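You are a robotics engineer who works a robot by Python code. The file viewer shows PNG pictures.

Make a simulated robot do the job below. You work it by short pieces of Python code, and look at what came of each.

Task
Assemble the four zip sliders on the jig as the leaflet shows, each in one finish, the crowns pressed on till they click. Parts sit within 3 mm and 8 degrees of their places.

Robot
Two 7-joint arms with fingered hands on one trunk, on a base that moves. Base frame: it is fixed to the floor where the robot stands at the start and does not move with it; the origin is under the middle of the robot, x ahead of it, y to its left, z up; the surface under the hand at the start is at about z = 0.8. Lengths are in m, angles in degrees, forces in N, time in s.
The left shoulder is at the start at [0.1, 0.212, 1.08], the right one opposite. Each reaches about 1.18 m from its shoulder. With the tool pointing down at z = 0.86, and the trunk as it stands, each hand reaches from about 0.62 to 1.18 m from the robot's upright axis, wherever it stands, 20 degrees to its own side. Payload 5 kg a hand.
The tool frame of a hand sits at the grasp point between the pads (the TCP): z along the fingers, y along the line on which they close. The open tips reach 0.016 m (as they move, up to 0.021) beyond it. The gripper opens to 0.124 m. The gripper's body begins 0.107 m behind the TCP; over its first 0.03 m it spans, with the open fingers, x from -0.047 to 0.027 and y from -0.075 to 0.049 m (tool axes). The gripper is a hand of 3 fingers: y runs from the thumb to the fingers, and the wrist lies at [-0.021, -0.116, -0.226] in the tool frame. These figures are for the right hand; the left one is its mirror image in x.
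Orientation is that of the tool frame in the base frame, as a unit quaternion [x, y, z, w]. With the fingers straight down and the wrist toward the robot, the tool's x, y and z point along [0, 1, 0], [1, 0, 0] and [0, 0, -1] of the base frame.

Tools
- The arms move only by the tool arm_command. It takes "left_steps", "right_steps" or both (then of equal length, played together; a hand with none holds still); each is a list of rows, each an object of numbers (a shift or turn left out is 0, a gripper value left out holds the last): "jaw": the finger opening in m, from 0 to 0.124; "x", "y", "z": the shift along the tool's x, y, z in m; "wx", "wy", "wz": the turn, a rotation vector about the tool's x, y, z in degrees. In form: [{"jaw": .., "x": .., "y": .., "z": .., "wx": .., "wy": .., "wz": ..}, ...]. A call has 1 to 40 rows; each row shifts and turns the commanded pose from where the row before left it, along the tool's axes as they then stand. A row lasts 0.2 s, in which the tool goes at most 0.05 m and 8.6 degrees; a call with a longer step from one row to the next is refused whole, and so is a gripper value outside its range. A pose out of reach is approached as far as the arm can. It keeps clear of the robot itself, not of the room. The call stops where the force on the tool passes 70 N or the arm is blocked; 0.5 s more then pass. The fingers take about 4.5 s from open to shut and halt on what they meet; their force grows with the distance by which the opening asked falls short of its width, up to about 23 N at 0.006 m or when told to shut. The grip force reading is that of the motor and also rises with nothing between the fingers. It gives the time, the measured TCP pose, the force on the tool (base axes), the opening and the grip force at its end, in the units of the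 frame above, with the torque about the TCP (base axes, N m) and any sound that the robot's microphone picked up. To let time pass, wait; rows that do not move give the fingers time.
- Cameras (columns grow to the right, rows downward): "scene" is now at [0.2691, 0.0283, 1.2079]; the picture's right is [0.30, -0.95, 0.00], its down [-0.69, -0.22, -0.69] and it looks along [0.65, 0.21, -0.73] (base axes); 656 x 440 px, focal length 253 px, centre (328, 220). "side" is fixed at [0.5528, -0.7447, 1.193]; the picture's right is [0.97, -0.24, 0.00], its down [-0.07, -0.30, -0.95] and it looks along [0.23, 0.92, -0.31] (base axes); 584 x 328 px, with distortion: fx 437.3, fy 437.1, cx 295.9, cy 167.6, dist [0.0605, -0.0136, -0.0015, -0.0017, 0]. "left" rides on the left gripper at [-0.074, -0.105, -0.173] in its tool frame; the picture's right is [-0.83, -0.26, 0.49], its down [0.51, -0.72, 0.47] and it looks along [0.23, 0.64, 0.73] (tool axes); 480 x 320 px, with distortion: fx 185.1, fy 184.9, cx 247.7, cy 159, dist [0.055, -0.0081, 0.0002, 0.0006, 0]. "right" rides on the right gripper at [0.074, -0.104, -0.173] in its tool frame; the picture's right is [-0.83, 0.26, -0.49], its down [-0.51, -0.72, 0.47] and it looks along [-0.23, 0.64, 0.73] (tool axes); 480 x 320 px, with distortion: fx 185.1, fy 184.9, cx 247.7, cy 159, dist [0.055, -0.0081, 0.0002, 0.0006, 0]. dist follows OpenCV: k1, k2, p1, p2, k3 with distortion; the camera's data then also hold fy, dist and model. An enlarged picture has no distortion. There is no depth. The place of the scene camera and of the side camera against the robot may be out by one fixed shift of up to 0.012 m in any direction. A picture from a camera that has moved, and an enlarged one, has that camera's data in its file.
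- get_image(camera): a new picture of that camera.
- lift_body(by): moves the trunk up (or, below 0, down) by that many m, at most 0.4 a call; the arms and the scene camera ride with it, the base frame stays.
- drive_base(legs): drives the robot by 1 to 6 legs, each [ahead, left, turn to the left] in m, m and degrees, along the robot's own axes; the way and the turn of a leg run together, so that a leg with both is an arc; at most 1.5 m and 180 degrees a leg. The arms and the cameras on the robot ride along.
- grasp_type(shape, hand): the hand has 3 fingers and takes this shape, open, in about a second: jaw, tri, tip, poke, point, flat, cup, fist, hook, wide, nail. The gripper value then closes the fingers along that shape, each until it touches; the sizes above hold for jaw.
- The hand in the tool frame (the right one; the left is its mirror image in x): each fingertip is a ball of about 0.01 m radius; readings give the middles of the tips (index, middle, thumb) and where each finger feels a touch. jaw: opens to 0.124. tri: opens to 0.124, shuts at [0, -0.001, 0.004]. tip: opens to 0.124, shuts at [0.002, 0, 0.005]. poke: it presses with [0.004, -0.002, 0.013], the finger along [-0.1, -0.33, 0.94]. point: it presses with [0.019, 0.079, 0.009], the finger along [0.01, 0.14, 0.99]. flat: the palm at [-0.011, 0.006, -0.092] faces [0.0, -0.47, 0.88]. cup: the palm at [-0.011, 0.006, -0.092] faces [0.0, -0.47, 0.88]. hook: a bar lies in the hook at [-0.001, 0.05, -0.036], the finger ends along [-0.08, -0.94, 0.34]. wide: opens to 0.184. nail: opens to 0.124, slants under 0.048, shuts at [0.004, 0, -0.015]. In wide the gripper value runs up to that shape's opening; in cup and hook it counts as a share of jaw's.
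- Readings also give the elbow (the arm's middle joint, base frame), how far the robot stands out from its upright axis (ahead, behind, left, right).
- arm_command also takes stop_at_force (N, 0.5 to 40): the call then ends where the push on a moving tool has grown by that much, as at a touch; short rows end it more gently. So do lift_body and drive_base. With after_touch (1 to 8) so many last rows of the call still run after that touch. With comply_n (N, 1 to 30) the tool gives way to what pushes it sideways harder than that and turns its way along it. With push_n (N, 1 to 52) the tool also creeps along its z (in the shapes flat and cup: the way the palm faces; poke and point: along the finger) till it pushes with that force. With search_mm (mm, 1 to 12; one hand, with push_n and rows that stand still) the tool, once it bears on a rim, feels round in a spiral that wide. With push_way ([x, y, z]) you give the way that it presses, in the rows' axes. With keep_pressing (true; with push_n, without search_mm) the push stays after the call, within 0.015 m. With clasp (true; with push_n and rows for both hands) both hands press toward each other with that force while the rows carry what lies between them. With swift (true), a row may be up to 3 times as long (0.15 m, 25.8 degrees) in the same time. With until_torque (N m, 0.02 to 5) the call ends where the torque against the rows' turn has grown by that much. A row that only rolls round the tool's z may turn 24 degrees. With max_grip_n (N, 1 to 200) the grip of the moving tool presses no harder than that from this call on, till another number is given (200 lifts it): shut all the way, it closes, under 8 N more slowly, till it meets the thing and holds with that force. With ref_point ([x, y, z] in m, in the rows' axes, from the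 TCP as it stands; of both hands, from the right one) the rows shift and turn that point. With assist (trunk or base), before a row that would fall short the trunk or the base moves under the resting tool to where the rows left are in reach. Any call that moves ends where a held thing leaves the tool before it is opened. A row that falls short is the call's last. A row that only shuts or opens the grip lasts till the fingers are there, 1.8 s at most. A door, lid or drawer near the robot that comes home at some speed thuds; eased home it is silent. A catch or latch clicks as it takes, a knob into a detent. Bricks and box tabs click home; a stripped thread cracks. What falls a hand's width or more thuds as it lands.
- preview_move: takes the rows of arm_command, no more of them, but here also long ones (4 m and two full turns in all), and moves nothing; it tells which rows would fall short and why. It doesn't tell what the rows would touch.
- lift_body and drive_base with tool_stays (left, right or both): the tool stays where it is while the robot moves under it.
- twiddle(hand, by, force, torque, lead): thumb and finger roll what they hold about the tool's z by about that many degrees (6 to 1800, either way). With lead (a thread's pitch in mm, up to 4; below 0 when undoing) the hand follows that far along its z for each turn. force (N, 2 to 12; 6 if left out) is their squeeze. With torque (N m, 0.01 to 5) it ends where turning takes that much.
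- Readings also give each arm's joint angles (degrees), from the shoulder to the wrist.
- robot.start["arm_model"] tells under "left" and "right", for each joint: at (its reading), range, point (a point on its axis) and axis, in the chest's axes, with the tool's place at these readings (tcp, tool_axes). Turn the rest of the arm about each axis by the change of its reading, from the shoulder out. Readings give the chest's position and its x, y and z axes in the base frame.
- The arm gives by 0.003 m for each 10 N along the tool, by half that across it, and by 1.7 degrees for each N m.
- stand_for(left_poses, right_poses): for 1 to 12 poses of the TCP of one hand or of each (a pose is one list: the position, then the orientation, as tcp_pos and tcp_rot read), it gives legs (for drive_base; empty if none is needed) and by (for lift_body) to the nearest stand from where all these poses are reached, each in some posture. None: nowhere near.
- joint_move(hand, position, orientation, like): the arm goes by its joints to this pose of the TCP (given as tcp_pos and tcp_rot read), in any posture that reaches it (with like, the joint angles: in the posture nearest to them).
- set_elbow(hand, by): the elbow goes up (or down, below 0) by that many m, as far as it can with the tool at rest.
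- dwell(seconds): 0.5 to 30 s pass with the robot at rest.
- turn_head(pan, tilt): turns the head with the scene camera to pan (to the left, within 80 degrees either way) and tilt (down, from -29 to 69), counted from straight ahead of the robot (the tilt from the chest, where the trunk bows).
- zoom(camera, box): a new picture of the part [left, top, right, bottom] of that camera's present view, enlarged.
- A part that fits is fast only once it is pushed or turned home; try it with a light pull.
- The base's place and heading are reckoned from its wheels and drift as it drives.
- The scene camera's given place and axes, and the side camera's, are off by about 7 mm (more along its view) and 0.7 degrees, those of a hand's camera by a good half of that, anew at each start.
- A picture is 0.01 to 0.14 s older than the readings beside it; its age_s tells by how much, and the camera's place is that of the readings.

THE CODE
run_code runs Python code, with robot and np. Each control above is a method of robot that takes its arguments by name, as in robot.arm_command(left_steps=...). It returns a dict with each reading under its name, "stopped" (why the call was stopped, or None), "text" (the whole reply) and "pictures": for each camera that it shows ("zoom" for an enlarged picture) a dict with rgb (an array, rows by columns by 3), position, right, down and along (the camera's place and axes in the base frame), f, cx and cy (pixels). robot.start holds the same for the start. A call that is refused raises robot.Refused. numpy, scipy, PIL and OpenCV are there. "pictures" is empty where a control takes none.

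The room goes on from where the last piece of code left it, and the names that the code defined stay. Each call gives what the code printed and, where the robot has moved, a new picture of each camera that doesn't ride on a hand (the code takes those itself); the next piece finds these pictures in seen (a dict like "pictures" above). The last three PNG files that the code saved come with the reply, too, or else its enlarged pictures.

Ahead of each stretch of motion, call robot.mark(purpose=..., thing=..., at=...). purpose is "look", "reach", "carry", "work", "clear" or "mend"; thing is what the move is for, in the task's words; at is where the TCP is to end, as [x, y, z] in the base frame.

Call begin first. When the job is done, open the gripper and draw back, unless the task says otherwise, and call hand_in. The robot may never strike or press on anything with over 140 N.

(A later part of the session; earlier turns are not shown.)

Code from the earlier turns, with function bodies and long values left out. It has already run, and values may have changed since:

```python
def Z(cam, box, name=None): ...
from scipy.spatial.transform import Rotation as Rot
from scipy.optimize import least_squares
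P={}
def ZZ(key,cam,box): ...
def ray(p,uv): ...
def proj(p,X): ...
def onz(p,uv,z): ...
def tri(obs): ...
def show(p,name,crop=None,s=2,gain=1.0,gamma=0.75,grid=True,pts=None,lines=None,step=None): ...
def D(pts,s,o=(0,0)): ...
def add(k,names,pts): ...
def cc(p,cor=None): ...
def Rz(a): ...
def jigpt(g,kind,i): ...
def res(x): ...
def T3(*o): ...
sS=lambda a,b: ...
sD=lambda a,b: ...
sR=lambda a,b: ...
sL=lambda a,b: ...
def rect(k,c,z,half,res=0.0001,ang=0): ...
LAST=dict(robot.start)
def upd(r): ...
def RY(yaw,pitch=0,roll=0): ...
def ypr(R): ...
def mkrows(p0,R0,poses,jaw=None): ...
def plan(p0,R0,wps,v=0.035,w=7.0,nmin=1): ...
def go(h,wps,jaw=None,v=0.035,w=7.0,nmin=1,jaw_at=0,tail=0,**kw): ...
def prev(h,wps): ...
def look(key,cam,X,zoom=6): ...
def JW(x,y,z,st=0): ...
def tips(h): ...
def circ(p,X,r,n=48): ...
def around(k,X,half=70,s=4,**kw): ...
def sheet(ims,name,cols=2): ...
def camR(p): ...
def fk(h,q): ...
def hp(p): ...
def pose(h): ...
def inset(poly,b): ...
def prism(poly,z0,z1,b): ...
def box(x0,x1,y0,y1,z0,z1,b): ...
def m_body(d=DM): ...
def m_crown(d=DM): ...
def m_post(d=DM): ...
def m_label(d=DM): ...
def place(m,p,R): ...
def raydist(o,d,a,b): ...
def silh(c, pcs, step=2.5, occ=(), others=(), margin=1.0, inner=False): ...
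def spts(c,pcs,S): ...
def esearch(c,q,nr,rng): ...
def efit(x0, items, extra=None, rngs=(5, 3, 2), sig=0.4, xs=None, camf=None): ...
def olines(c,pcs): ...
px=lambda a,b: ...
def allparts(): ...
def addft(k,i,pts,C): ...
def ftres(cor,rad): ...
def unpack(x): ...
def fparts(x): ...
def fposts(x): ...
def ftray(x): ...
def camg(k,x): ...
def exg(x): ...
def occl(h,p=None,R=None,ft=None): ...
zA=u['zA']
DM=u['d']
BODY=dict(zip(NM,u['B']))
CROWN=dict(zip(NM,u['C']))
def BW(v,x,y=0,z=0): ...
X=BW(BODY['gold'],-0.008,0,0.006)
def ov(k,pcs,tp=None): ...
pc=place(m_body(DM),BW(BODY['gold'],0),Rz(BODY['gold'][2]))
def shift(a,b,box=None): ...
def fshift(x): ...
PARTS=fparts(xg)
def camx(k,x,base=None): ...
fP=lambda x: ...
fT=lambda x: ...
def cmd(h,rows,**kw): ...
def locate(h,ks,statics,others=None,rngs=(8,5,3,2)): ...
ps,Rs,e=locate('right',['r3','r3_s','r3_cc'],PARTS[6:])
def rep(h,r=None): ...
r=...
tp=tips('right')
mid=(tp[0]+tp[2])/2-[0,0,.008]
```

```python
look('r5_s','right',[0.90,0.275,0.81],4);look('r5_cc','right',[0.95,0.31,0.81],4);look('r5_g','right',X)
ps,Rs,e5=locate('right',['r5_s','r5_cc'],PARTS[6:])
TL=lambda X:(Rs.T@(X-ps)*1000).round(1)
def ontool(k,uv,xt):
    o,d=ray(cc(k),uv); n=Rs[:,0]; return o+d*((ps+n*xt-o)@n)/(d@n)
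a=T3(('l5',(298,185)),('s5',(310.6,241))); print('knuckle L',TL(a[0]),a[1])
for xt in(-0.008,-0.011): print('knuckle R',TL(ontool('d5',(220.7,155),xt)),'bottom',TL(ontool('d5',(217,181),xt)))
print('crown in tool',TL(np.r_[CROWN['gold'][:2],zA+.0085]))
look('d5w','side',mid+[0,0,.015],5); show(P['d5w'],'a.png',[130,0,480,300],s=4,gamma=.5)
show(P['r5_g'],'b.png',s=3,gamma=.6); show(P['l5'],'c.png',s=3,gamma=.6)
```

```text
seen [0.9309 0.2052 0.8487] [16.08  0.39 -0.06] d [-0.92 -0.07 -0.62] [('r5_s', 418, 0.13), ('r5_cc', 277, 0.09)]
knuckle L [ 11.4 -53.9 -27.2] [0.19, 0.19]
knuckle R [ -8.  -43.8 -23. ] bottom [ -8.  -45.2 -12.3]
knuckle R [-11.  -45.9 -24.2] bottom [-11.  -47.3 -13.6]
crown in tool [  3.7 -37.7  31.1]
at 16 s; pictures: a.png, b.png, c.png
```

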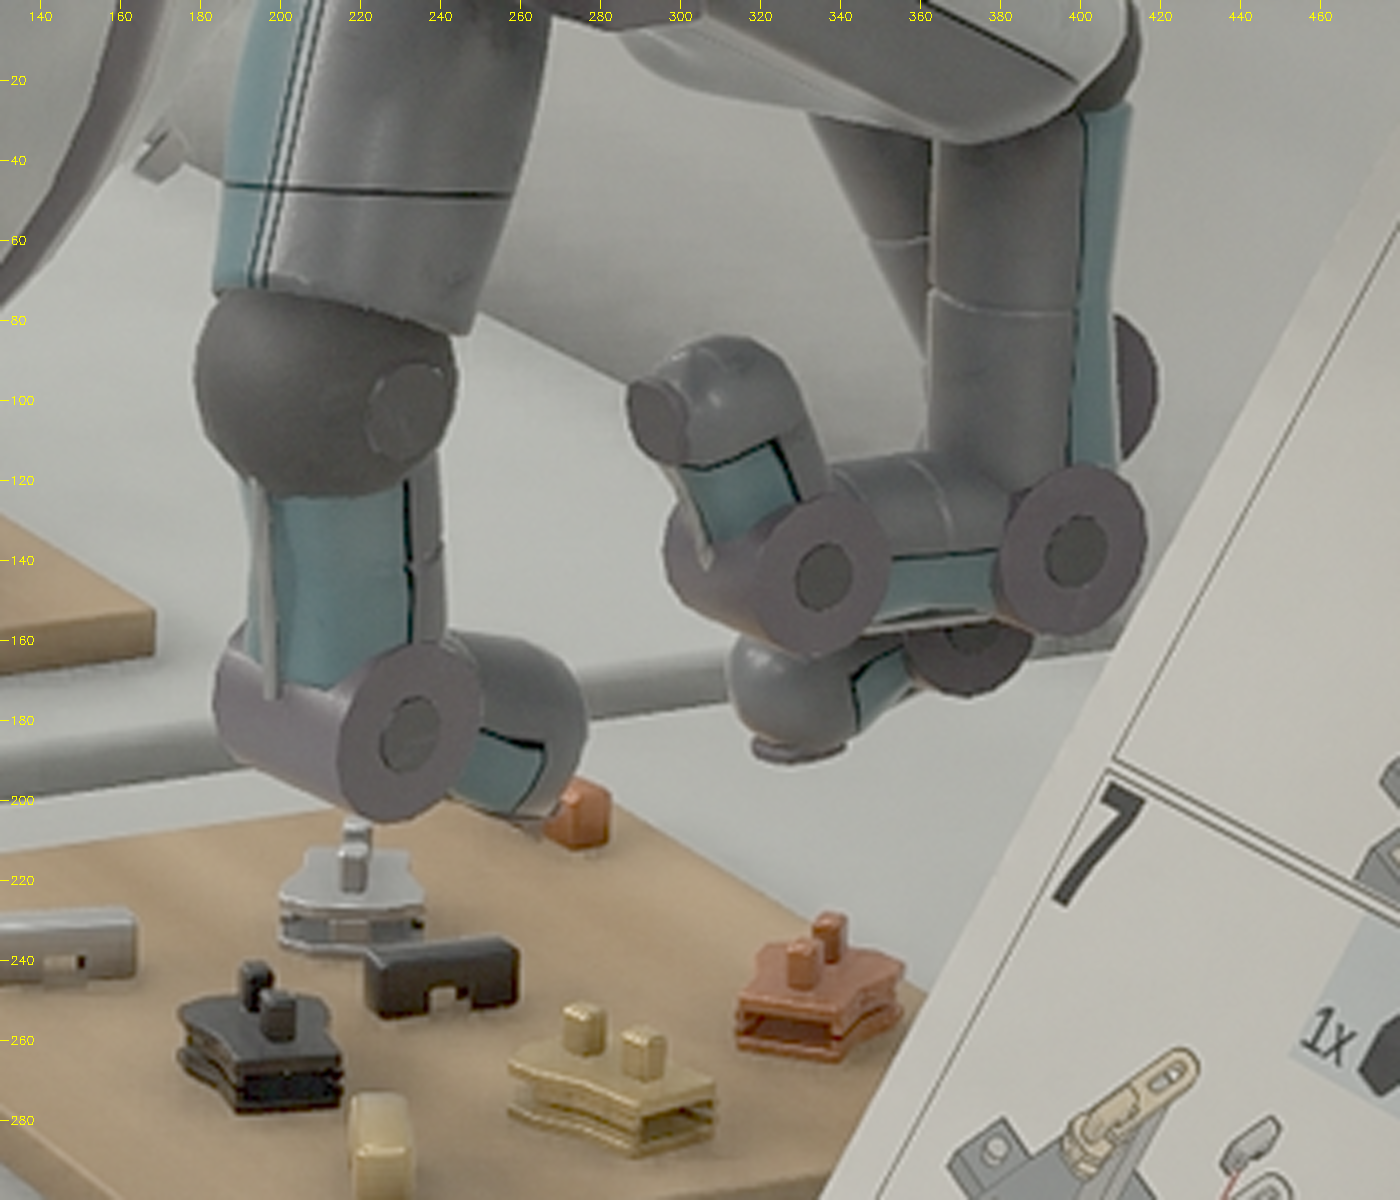

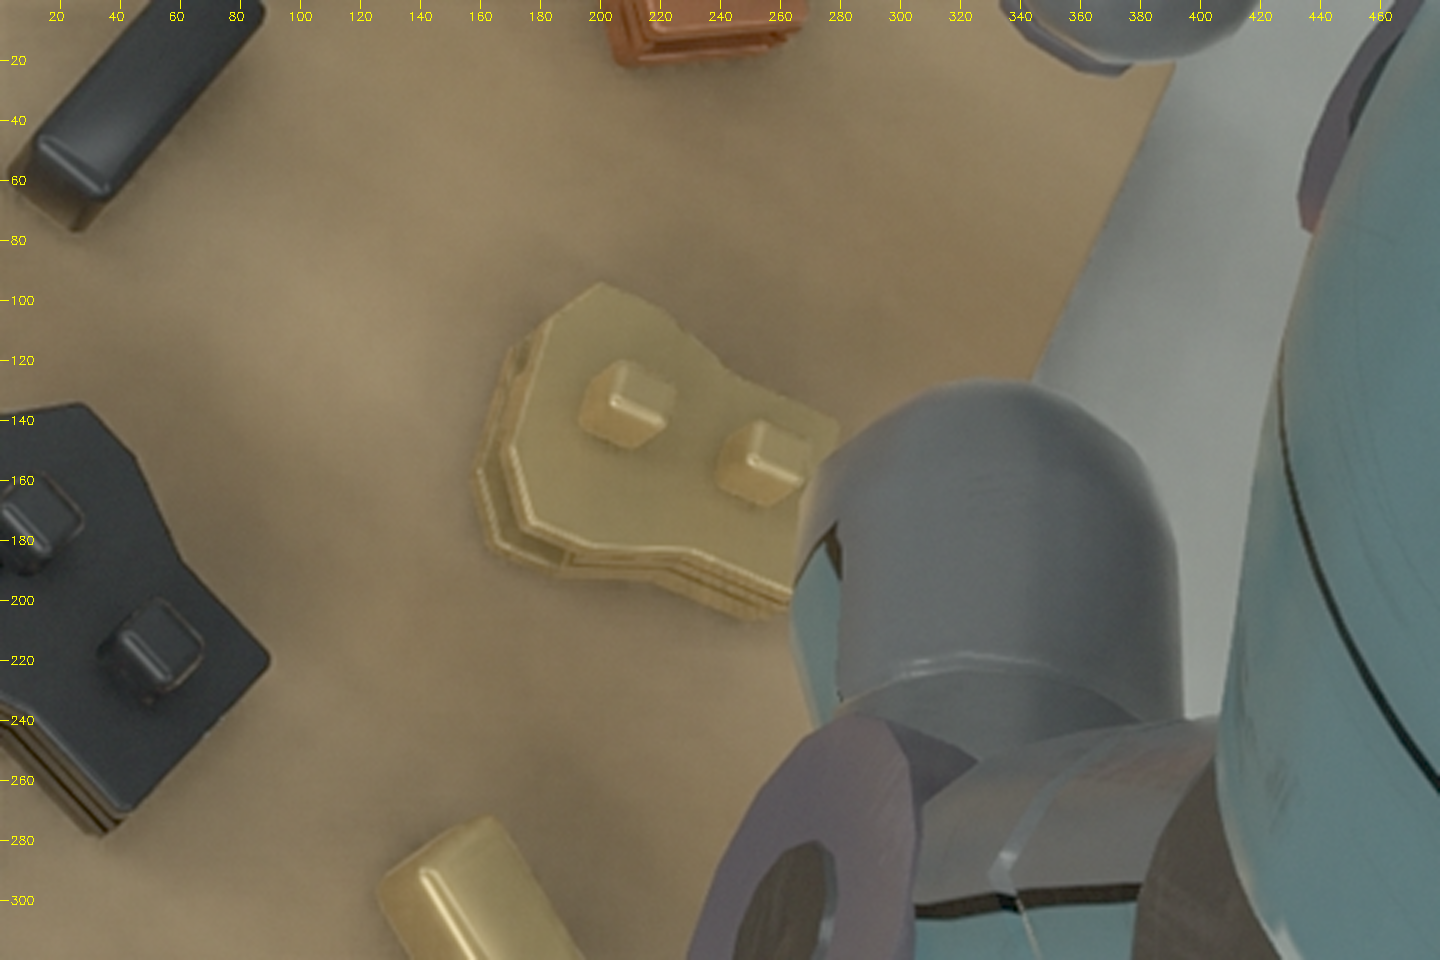

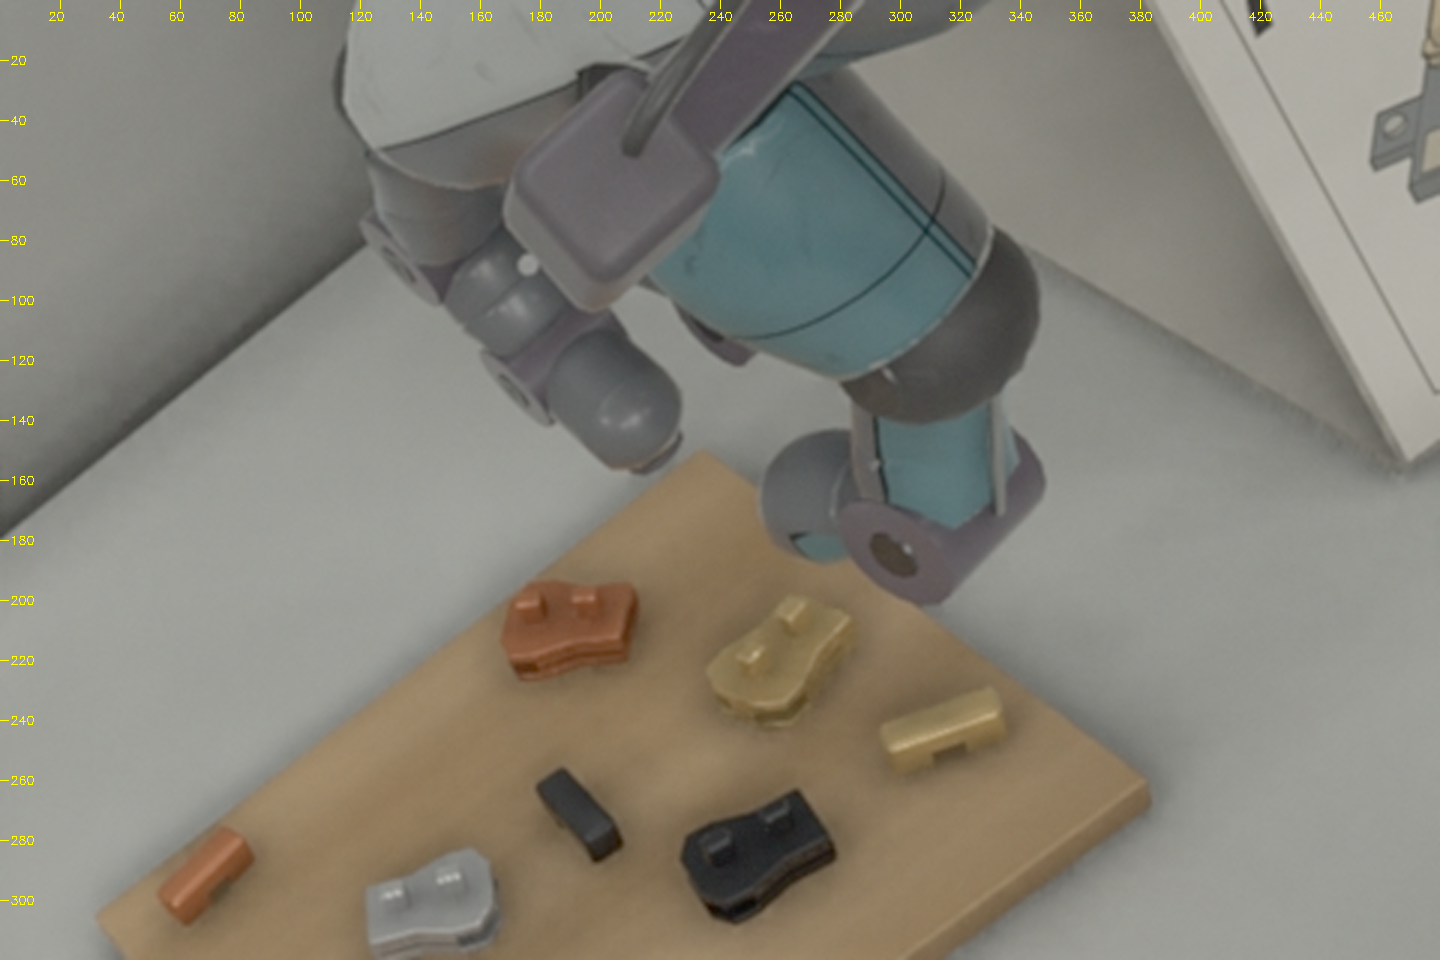

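```python
def fix(ks,e):
    for k in ks: P[k]['e']=e
_cc0=cc
def cc(p,cor=None):
    if isinstance(p,str): p=P[p]
    q=_cc0(p,cor)
    if 'e' in p:
        x=p['e']; o,R=hp(p); Q=Rot.from_rotvec(x[3:6]).as_matrix(); q['position']=o+x[:3]+Q@(q['position']-o)
        for a in('right','down','along'): q[a]=Q@q[a]
    return q
fix(['r5','r5_g'],e5)
def occl(h,p=None,R=None,ft=None):
    if p is None: p,R=pose(h)
    ft=np.array(ft if ft is not None else LAST[h+'_fingertips']); m=1 if h=='right' else -1; W=lambda v:p+R@np.array(v)
    i,t=ft[0],ft[2]
    if LAST[h+'_shape']=='nail':
        ik=i+[.002*m,.017,-.009]; tk=t+[-.002*m,-.023,-.008]
        return [(W(i),W(ik),.0105),(W(ik),W(ik+[.004*m,.016,-.02]),.014),(W(ik+[.004*m,.016,-.02]),W([.015*m,.03,-.1]),.015),(W(t),W(tk),.012),(W(tk),W([0,-.04,-.06]),.017),(W([0,-.04,-.06]),W([0,-.035,-.12]),.022),(W(ft[1]+[0,.01,.012]),W(ft[1]+[0,.045,.012]),.02)]
    return [(W(i),W(i+[0,.007,-.016]),.0105),(W(i+[0,.007,-.016]),W(i+[.005*m,.02,-.06]),.015),(W(t),W(t+[0,-.004,-.022]),.0125),(W(t+[0,-.004,-.022]),W(t+[0,-.012,-.05]),.018),(W(t+[0,-.012,-.06]),W([0,-.04,-.12]),.024),(W(ft[1]),W(ft[1]+[0,.045,0]),.026)]
oc=occl('right',ps,Rs); MB=m_body(DM); MC=m_crown(DM)
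f=lambda x:place(MB,np.r_[x[:2],zA],Rz(x[2]))
BODY['gold']=efit(BODY['gold']+[-.001,0,1.5],[(k,f,oc,None) for k in('r5_g','l5','d5')],rngs=(6,4,3,2)); print(BODY['gold'],efit.info)
# visual tip centres
def fittips(h,ks,p,R,rad=(0.0087,0.0103)):
    ft=np.array(LAST[h+'_fingertips']); out=[]
    return out
def rbox_d(X,v,half,b):
    q=np.abs((X-np.r_[v[:2],zA+half[2]])@Rz(v[2]))-(np.array(half)-b); return np.linalg.norm(np.maximum(q,0),axis=-1)-b
for yaw in(20,24,28,32):
    o=[]
    for xp in(-.003,-.005,-.007):
        R=RY(yaw); c=BW(BODY['gold'],xp,0,.0121)-R[:,1]*0.0195; L=c+np.linspace(0,1,20)[:,None]*(R@[-.002,-.023,-.008])
        o.append(rbox_d(L,CROWN['gold'],(.0099,.0035,.00425),.001).min()-.0103)
    print(yaw,(np.array(o)*1000).round(1))
```

```text
[  0.9327   0.2004 -69.0476] [('r5_g', 129, 0.25), ('l5', 54, 0.61), ('d5', 68, 0.3)]
20 [-0.  -0.5 -1. ]
24 [ 0.7  0.2 -0.4]
28 [1.9 1.  0.4]
32 [3.5 2.4 1.4]
at 16 s; pictures: none, as the robot has not moved
```

```python
def fitball(obs,X0,r0):
    Rr=[ray(cc(k),q) for k,pts in obs for q in pts]
    S=least_squares(lambda x:[(np.linalg.norm(np.cross(x[:3]-o,d))-x[3])*1000 for o,d in Rr],np.r_[X0,r0]); return S.x,S.fun.round(1)
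tp=ps+np.array(LAST['right_fingertips'])@Rs.T
a,r_=fitball([('r5',D([(361,110),(365,140),(385,178),(420,205),(465,215),(510,205),(545,172)],2.5,(97,16))),('l5',D([(682,415),(675,440),(655,460),(625,466),(675,385)],3)),('d5w',D([(728,680),(735,705),(760,735),(733,655),(750,637)],4,(130,0)))],tp[0],.0087); print(TL(a[:3]),a[3],r_)
a,r_=fitball([('r5_g',D([(990,379),(920,393),(860,425),(815,475),(795,560),(1070,400),(1130,445),(1170,520)],3)),('l5',D([(762,495),(770,465),(795,438),(825,430),(768,530),(795,555),(825,563)],3)),('d5w',D([(587,720),(580,685),(555,655),(515,637),(580,765),(560,800)],4,(130,0)))],tp[2],.0103); print(TL(a[:3]),a[3],r_)
print(LAST['right_fingertips'])
print('index nail corners',TL(T3(('r5',D((367,175),2.5,(97,16))),('l5',D((645,472),3)))[0]),TL(T3(('r5',D((445,222),2.5,(97,16))),('l5',D((683,438),3)))[0]))
```

```text
[  3.3  24.4 -14.1] 0.009520835404380925 [ 0.3 -0.1 -0.6 -1.  -1.2 -0.9 -0.6  1.4  1.7  1.5  0.2  0.7  0.2 -0.6
 -1.6  0.5  0. ]
[  1.9 -24.1 -16.8] 0.01118959767847888 [ 1.1  0.9  0.9  0.7 -0.2  1.   0.8  0.2 -2.2 -2.  -1.3 -1.1 -1.4 -0.4
  0.8  0.   0.7  0.9  0.9 -0.3 -0. ]
[[0.0037, 0.0233, -0.0155], [-0.013, -0.004, -0.0573], [0.0037, -0.023, -0.0166]]
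index nail corners [ 4.1 24.1  1.4] [-7.1 27.   5.2]
at 16 s; pictures: none, as the robot has not moved
```

```python
look('r6','right',mid,5);look('d6','side',mid);look('l6','left',mid);look('s6','scene',mid); fix(['r6'],e5)
print(P['l6']['position'],P['l5']['position'],P['l_tr']['position'],P['r6']['position'],P['r5']['position'],P['s6']['position'])
sheet([around(k,mid,hh,s=ss,lines=ov(k,PARTS[6:],tp),gamma=.55) for k,hh,ss in(('r6',160,2.25),('l6',120,3),('s6',120,3),('d6',120,3))],'a.png')
```

```text
[0.4777 0.3259 1.3098] [0.4777 0.3259 1.3098] [0.4797 0.3269 1.3096] [0.8114 0.2464 1.0226] [0.8114 0.2464 1.0226] [0.2689 0.0283 1.2086]
r6 crop origin 84 0 s 2.25
l6 crop origin 119 39 s 3
s6 crop origin 205 101 s 3
d6 crop origin 172 43 s 3
at 16 s; pictures: a.png
```

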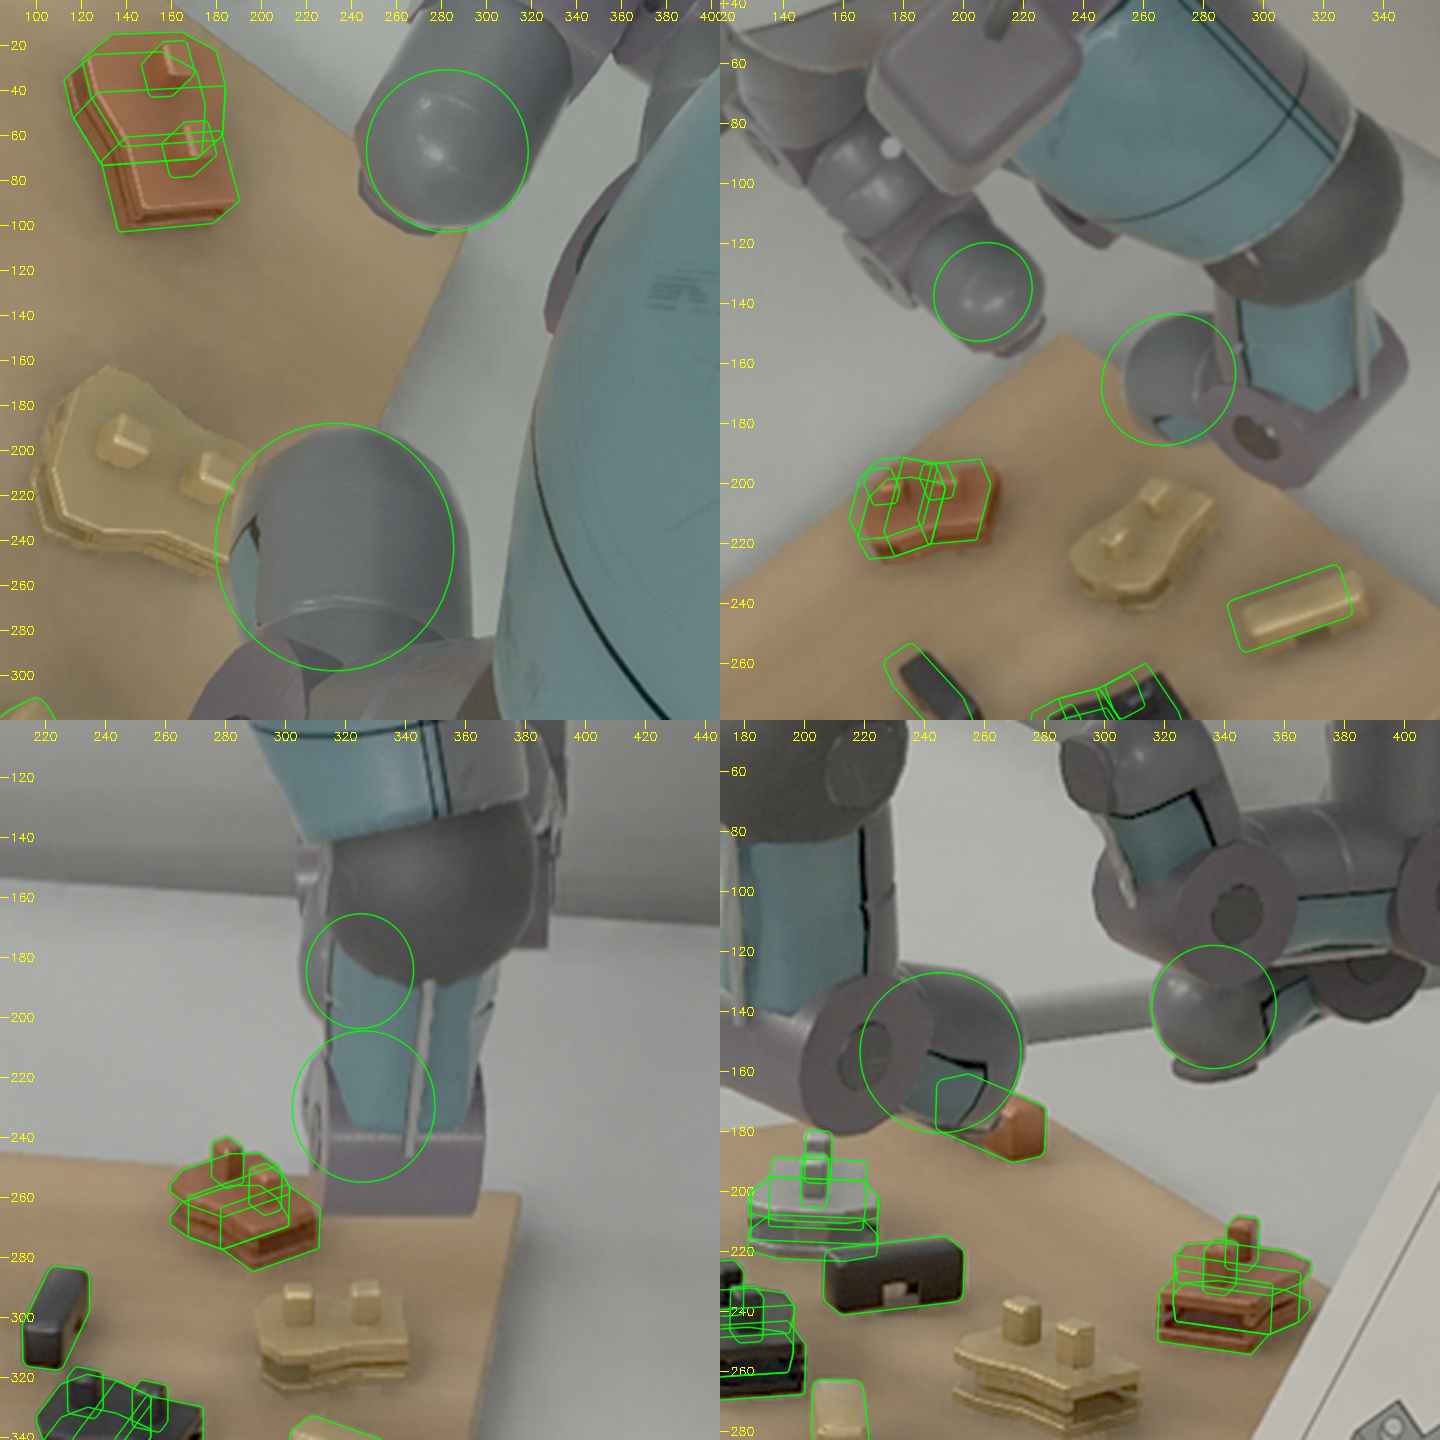

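```python
def reg(ks,statics,occ=(),others=None,rngs=(8,5,3,2),sp=0.001,quiet=False):
    # register a group of pictures (one camera, one pose) on still things
    for k in ks: P[k].pop('e',None); P[k].setdefault('pos0',P[k]['position'].copy()); P[k]['position']=P[k]['pos0'].copy()
    def cf(k,x): q=cc(k); q['position']=q['position']+x; return q
    f=lambda x:statics
    e=efit(np.zeros(3),[(k,f,occ,(lambda x:others) if others else None) for k in ks],lambda x:x/sp*3,camf=cf,rngs=rngs)
    for k in ks: P[k]['position']=P[k]['pos0']+e
    if not quiet: print('reg',(e*1000).round(2),efit.info)
    return e
e=reg(['l6','l5'],PARTS[6:],oc); reg(['r6','r5','r5_g','r5_s'],PARTS[6:],oc); reg(['s6'],PARTS[6:],oc); reg(['d6','d5','d5w'],PARTS[6:],oc,sp=.0003)
ps,Rs=hp('r6'); print(ps,ypr(Rs))
BODY['gold']=efit(BODY['gold'],[(k,f,oc,None) for k in('r5_g','l6','d6','s6')],rngs=(4,3,2)); print(BODY['gold'],efit.info)
a,r_=fitball([('r5',D([(361,110),(365,140),(385,178),(420,205),(465,215),(510,205),(545,172)],2.5,(97,16))),('l5',D([(682,415),(675,440),(655,460),(625,466),(675,385)],3)),('d5w',D([(728,680),(735,705),(760,735),(733,655),(750,637)],4,(130,0)))],tp[0],.0087); print(TL(a[:3]),a[3],r_)
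a,r_=fitball([('r5_g',D([(990,379),(920,393),(860,425),(815,475),(795,560),(1070,400),(1130,445),(1170,520)],3)),('l5',D([(762,495),(770,465),(795,438),(825,430),(768,530),(795,555),(825,563)],3)),('d5w',D([(587,720),(580,685),(555,655),(515,637),(580,765),(560,800)],4,(130,0)))],tp[2],.0103); print(TL(a[:3]),a[3],r_)
```

```text
reg [1.86 1.55 1.47] [('l6', 247, 0.22), ('l5', 247, 0.23)]
reg [-0.98 -0.12 -0.69] [('r6', 206, 0.17), ('r5', 206, 0.17), ('r5_g', 240, 0.15), ('r5_s', 419, 0.19)]
reg [-0.16 -0.16  0.03] [('s6', 287, 0.18)]
reg [ 0.03 -0.06 -0.13] [('d6', 269, 0.18), ('d5', 269, 0.18), ('d5w', 220, 0.15)]
[0.9309 0.2052 0.8487] [16.0387  0.3962 -0.1373]
[  0.9327   0.2003 -69.0626] [('r5_g', 129, 0.25), ('l6', 58, 0.25), ('d6', 68, 0.35), ('s6', 58, 0.31)]
[  3.9  24.8 -14.9] 0.009246920616573522 [ 0.5  0.3  0.2  0.1  0.1  0.2  0.1 -0.1  0.1 -0.  -0.5 -0.1  0.3 -0.1
 -0.6  0.2 -0.5]
[  2.3 -23.2 -17.4] 0.011047576402936148 [ 0.2  0.1  0.3  0.4 -0.   0.   0.  -0.2 -0.4 -0.   0.3 -0.2 -0.4 -0.4
  0.  -0.3  0.1  0.1  0.1 -0.2  0.4]
at 16 s; pictures: none, as the robot has not moved
```

```python
SEEN={}
def go(h,wps,jaw=None,v=0.035,w=7.0,nmin=1,jaw_at=0,tail=0,start=None,**kw):
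    p0,R0=start or pose(h); rows=mkrows(p0,R0,plan(p0,R0,wps,v,w,nmin))+[{'x':0.0} for _ in range(tail)]
    if jaw is not None: rows[min(jaw_at,len(rows)-1)]['jaw']=float(jaw)
    r=upd(robot.arm_command(**{h+'_steps':rows},**kw)); rep(h,r); return r
Rg=RY(28); pg=BW(BODY['gold'],-0.005)+Rg@np.array([-0.003,0.0013,0]); pg[2]=0.8085
robot.mark(purpose='reach',thing='gold slider body',at=[float(pg[0]),float(pg[1]),0.806])
r=go('right',[(pg+[0,0,0.012],Rg),(pg,Rg)],v=0.010,w=4,jaw=0.023,start=(ps,Rs)); print(pg)
r=cmd('right',[{'z':0.0}]*4,push_n=2.5)
def snap(tag,X,cams='rlsd',zoom=6):
    N={'r':'right','l':'left','s':'scene','d':'side'}; ks=[]
    for c in cams: look(c+tag,N[c],X,zoom); ks.append(c+tag)
    return ks
def view(ks,X,name='a.png',pcs=None,mm=22,gamma=.6):
    ims=[]
    for k in ks:
        c=cc(k); hh=int(np.clip(mm/1000*c['f']/((X-c['position'])@c['along']),20,160))
        ims.append(around(k,X,hh,s=700/(2*hh),lines=olines(c,pcs) if pcs else None,gamma=gamma))
    sheet(ims,name)
ks=snap('7',X); view(ks,X,mm=40)
```

```text
right t 17.6 stop None p [0.9351 0.2012 0.8093] ypr [27.8  -0.28 -0.04] F [-0.2, 0.6, 0.0] gap 0.0217 grip 0.1 
  tips [[0.0048, 0.0208, -0.0139], [-0.013, -0.004, -0.0573], [0.0029, -0.0218, -0.0157]] q [113.9, 4.6, -73.9, 63.8, 53.5, -65.4, 31.1]
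[0.9334 0.203  0.8085]
right t 18.7 stop None p [0.9358 0.2023 0.8084] ypr [27.87 -0.36 -0.11] F [-0.2, -0.6, 2.4] gap 0.0227 grip 0.1 
  tips [[0.0048, 0.0208, -0.0139], [-0.013, -0.004, -0.0573], [0.0029, -0.0218, -0.0157]] q [113.6, 4.6, -74.0, 63.8, 53.2, -65.2, 31.2]
  extra {'right_mean force': [0.09, -0.37, 1.0], 'right_touch': [[0.006, 0.0359, -0.0104], None, None]}
r7 crop origin 79 0 s 2.1875
l7 crop origin 170 91 s 4.929577464788732
s7 crop origin 249 139 s 4.320987654320987
d7 crop origin 194 69 s 3.6458333333333335
at 19 s; pictures: scene, side, a.png
```

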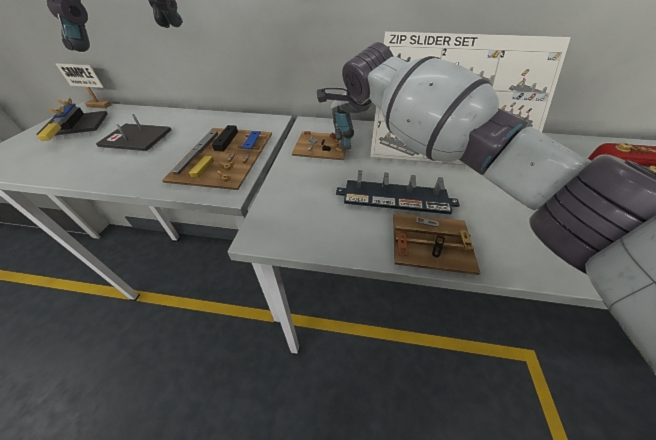

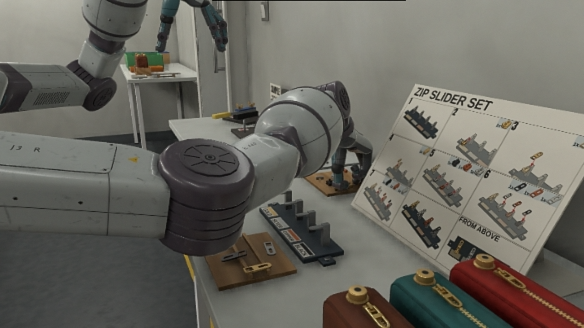

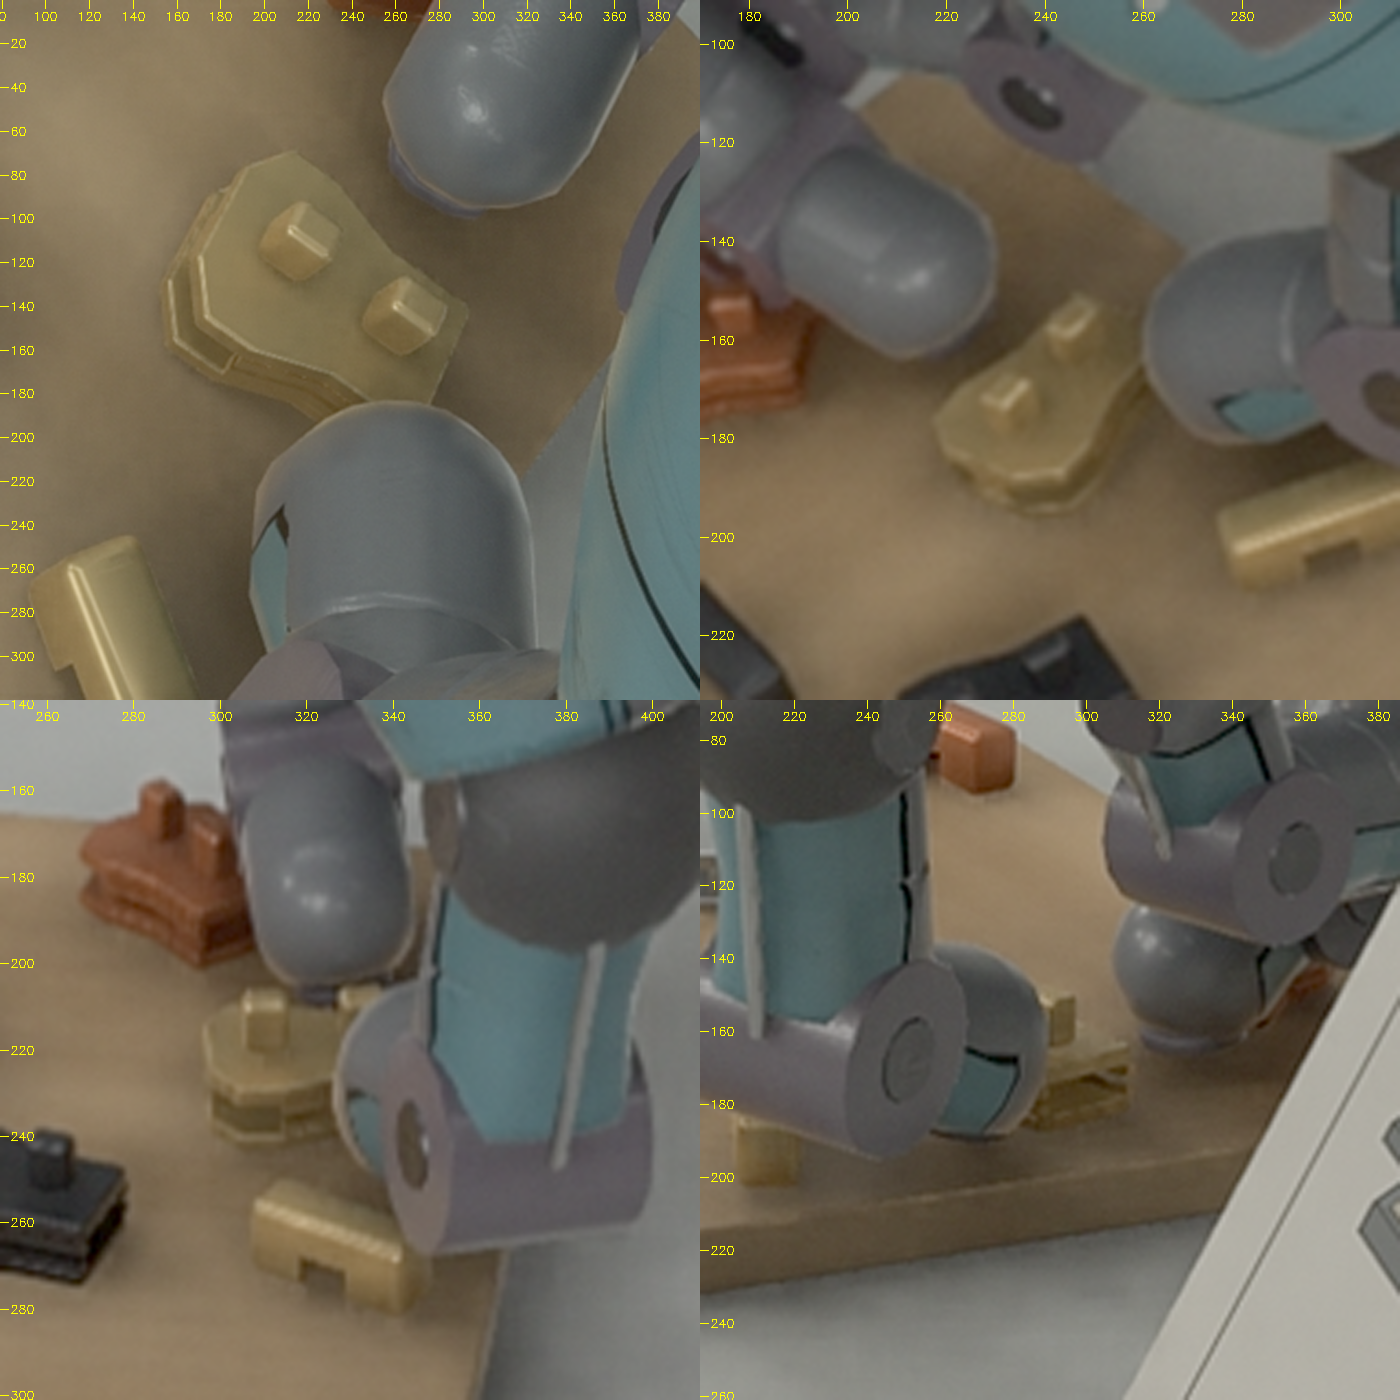

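```python
def seenpose(h,ks,statics,others=None):
    reg(ks,statics,occl(h),others); p,R=hp(ks[0]); print('seen',p,ypr(R).round(2)); return p,R
look('r7_s','right',[0.90,0.265,0.81],4)
ps,Rs=seenpose('right',['r7','r7_s'],PARTS[6:])
print('touch',ps+Rs@np.array(LAST['right_touch'][0]))
print('body pinch pt in tool',TL(BW(BODY['gold'],-0.005)),'copper corner',TL(BW(BODY['copper'],0,.007,.0077)))
for dy in(0,.001,.002,.003):
    c=ps+Rs@[.0023,-.0213+dy,-.0174]; c[2]=zA+.0132; L=c+np.linspace(0,1,20)[:,None]*(Rs@[-.002,-.023,-.008]); print(dy,(rbox_d(L,CROWN['gold'],(.0099,.0035,.00425),.001).min()-.011)*1000)
```

```text
reg [-2.11 -0.99 -2.01] [('r7', 161, 0.17), ('r7_s', 435, 0.18)]
seen [0.9337 0.2013 0.8064] [27.87 -0.36 -0.11]
touch [0.9626 0.2234 0.8168]
body pinch pt in tool [ 4.6 -0.8 -2.8] copper corner [  5.3  36.8 -10.4]
0 1.8409240160755826
0.001 2.1672762763980806
0.002 2.4780026069347176
0.003 2.7978202954878455
at 19 s; pictures: 255_zoom.png
```

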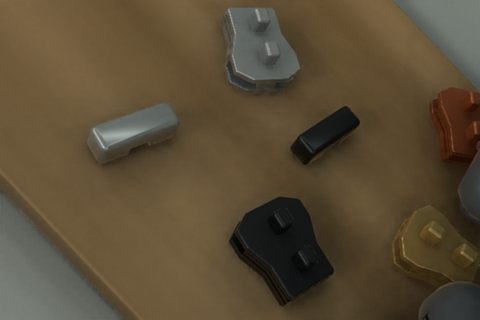

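```python
r=cmd('right',[{'jaw':0.0}],push_n=3,max_grip_n=7)
ks=snap('8',X); view(ks,X,mm=28)
```

```text
right t 20.3 stop None p [0.9357 0.2023 0.8082] ypr [27.85 -0.35 -0.01] F [-1.3, -1.0, 3.2] gap 0.0094 grip 5.7 
  tips [[0.0064, 0.0134, -0.0155], [-0.0135, -0.0042, -0.0643], [0.0039, -0.0161, -0.0173]] q [113.7, 4.6, -74.0, 63.8, 53.3, -65.3, 31.1]
  extra {'right_touch': [[0.0071, 0.0057, -0.0107], None, [0.002, -0.0101, -0.0086]]}
r8 crop origin 91 11 s 2.348993288590604
l8 crop origin 192 113 s 7.142857142857143
s8 crop origin 268 163 s 6.140350877192983
d8 crop origin 223 98 s 5.223880597014926
at 20 s; pictures: scene, side, a.png
```

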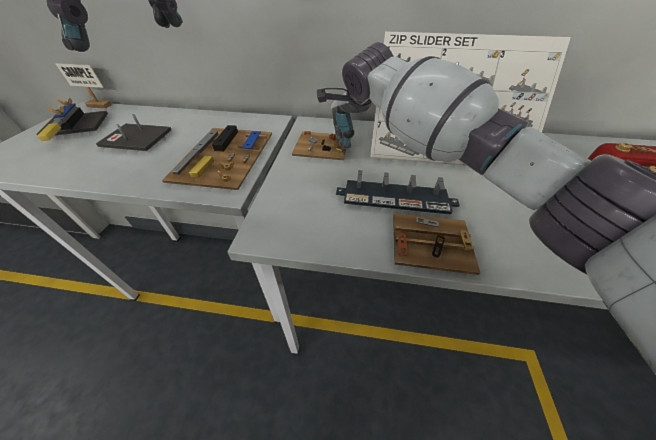

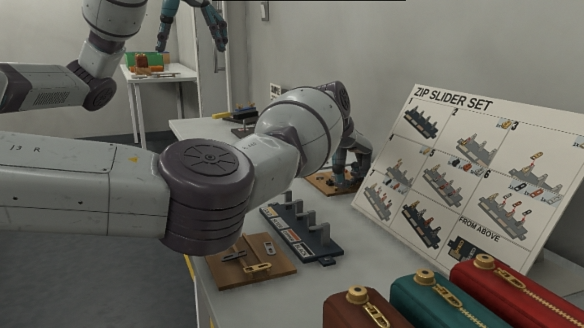

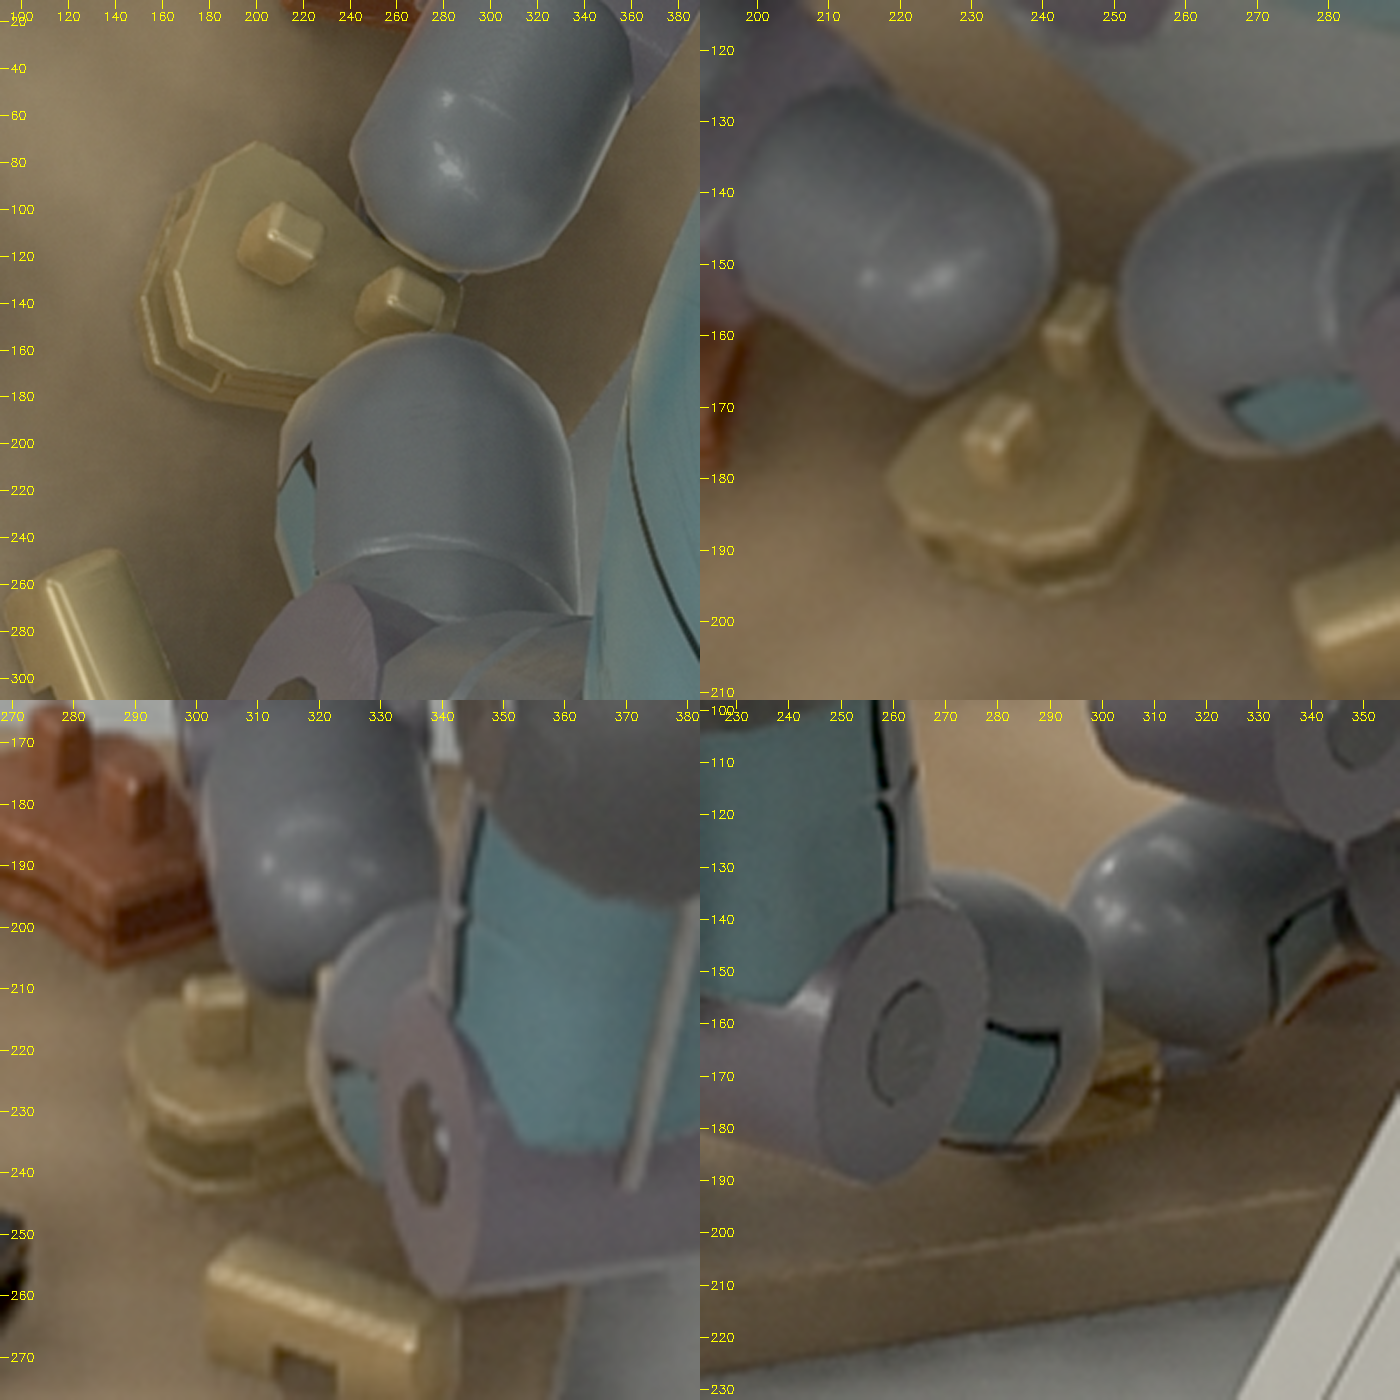

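```python
robot.mark(purpose='carry',thing='gold slider body',at=[float(a) for a in JW(-0.008,0,-0.010)])
r=cmd('right',[{'z':-0.004},{'z':-0.008},{'z':-0.008},{'z':-0.008}])
X9=X+[0,0,.027]; ks=snap('9',X9); view(ks,X9,mm=28)
```

```text
right t 21.5 stop None p [0.9336 0.2017 0.8329] ypr [27.79 -0.23 -0.09] F [-0.4, -0.8, -0.4] gap 0.0067 grip 3.8 
  tips [[0.0055, 0.0133, -0.0138], [-0.0126, -0.0039, -0.0647], [0.0039, -0.0161, -0.0173]] q [115.1, 4.5, -72.8, 64.3, 54.0, -67.2, 30.8]
  extra {'right_touch': [[0.0032, 0.0058, -0.0063], None, [0.0032, -0.0093, -0.0059]]}
r9 crop origin 91 10 s 2.348993288590604
l9 crop origin 191 108 s 6.862745098039215
s9 crop origin 269 165 s 6.0344827586206895
d9 crop origin 224 95 s 5.147058823529412
at 22 s; pictures: scene, side, a.png
```

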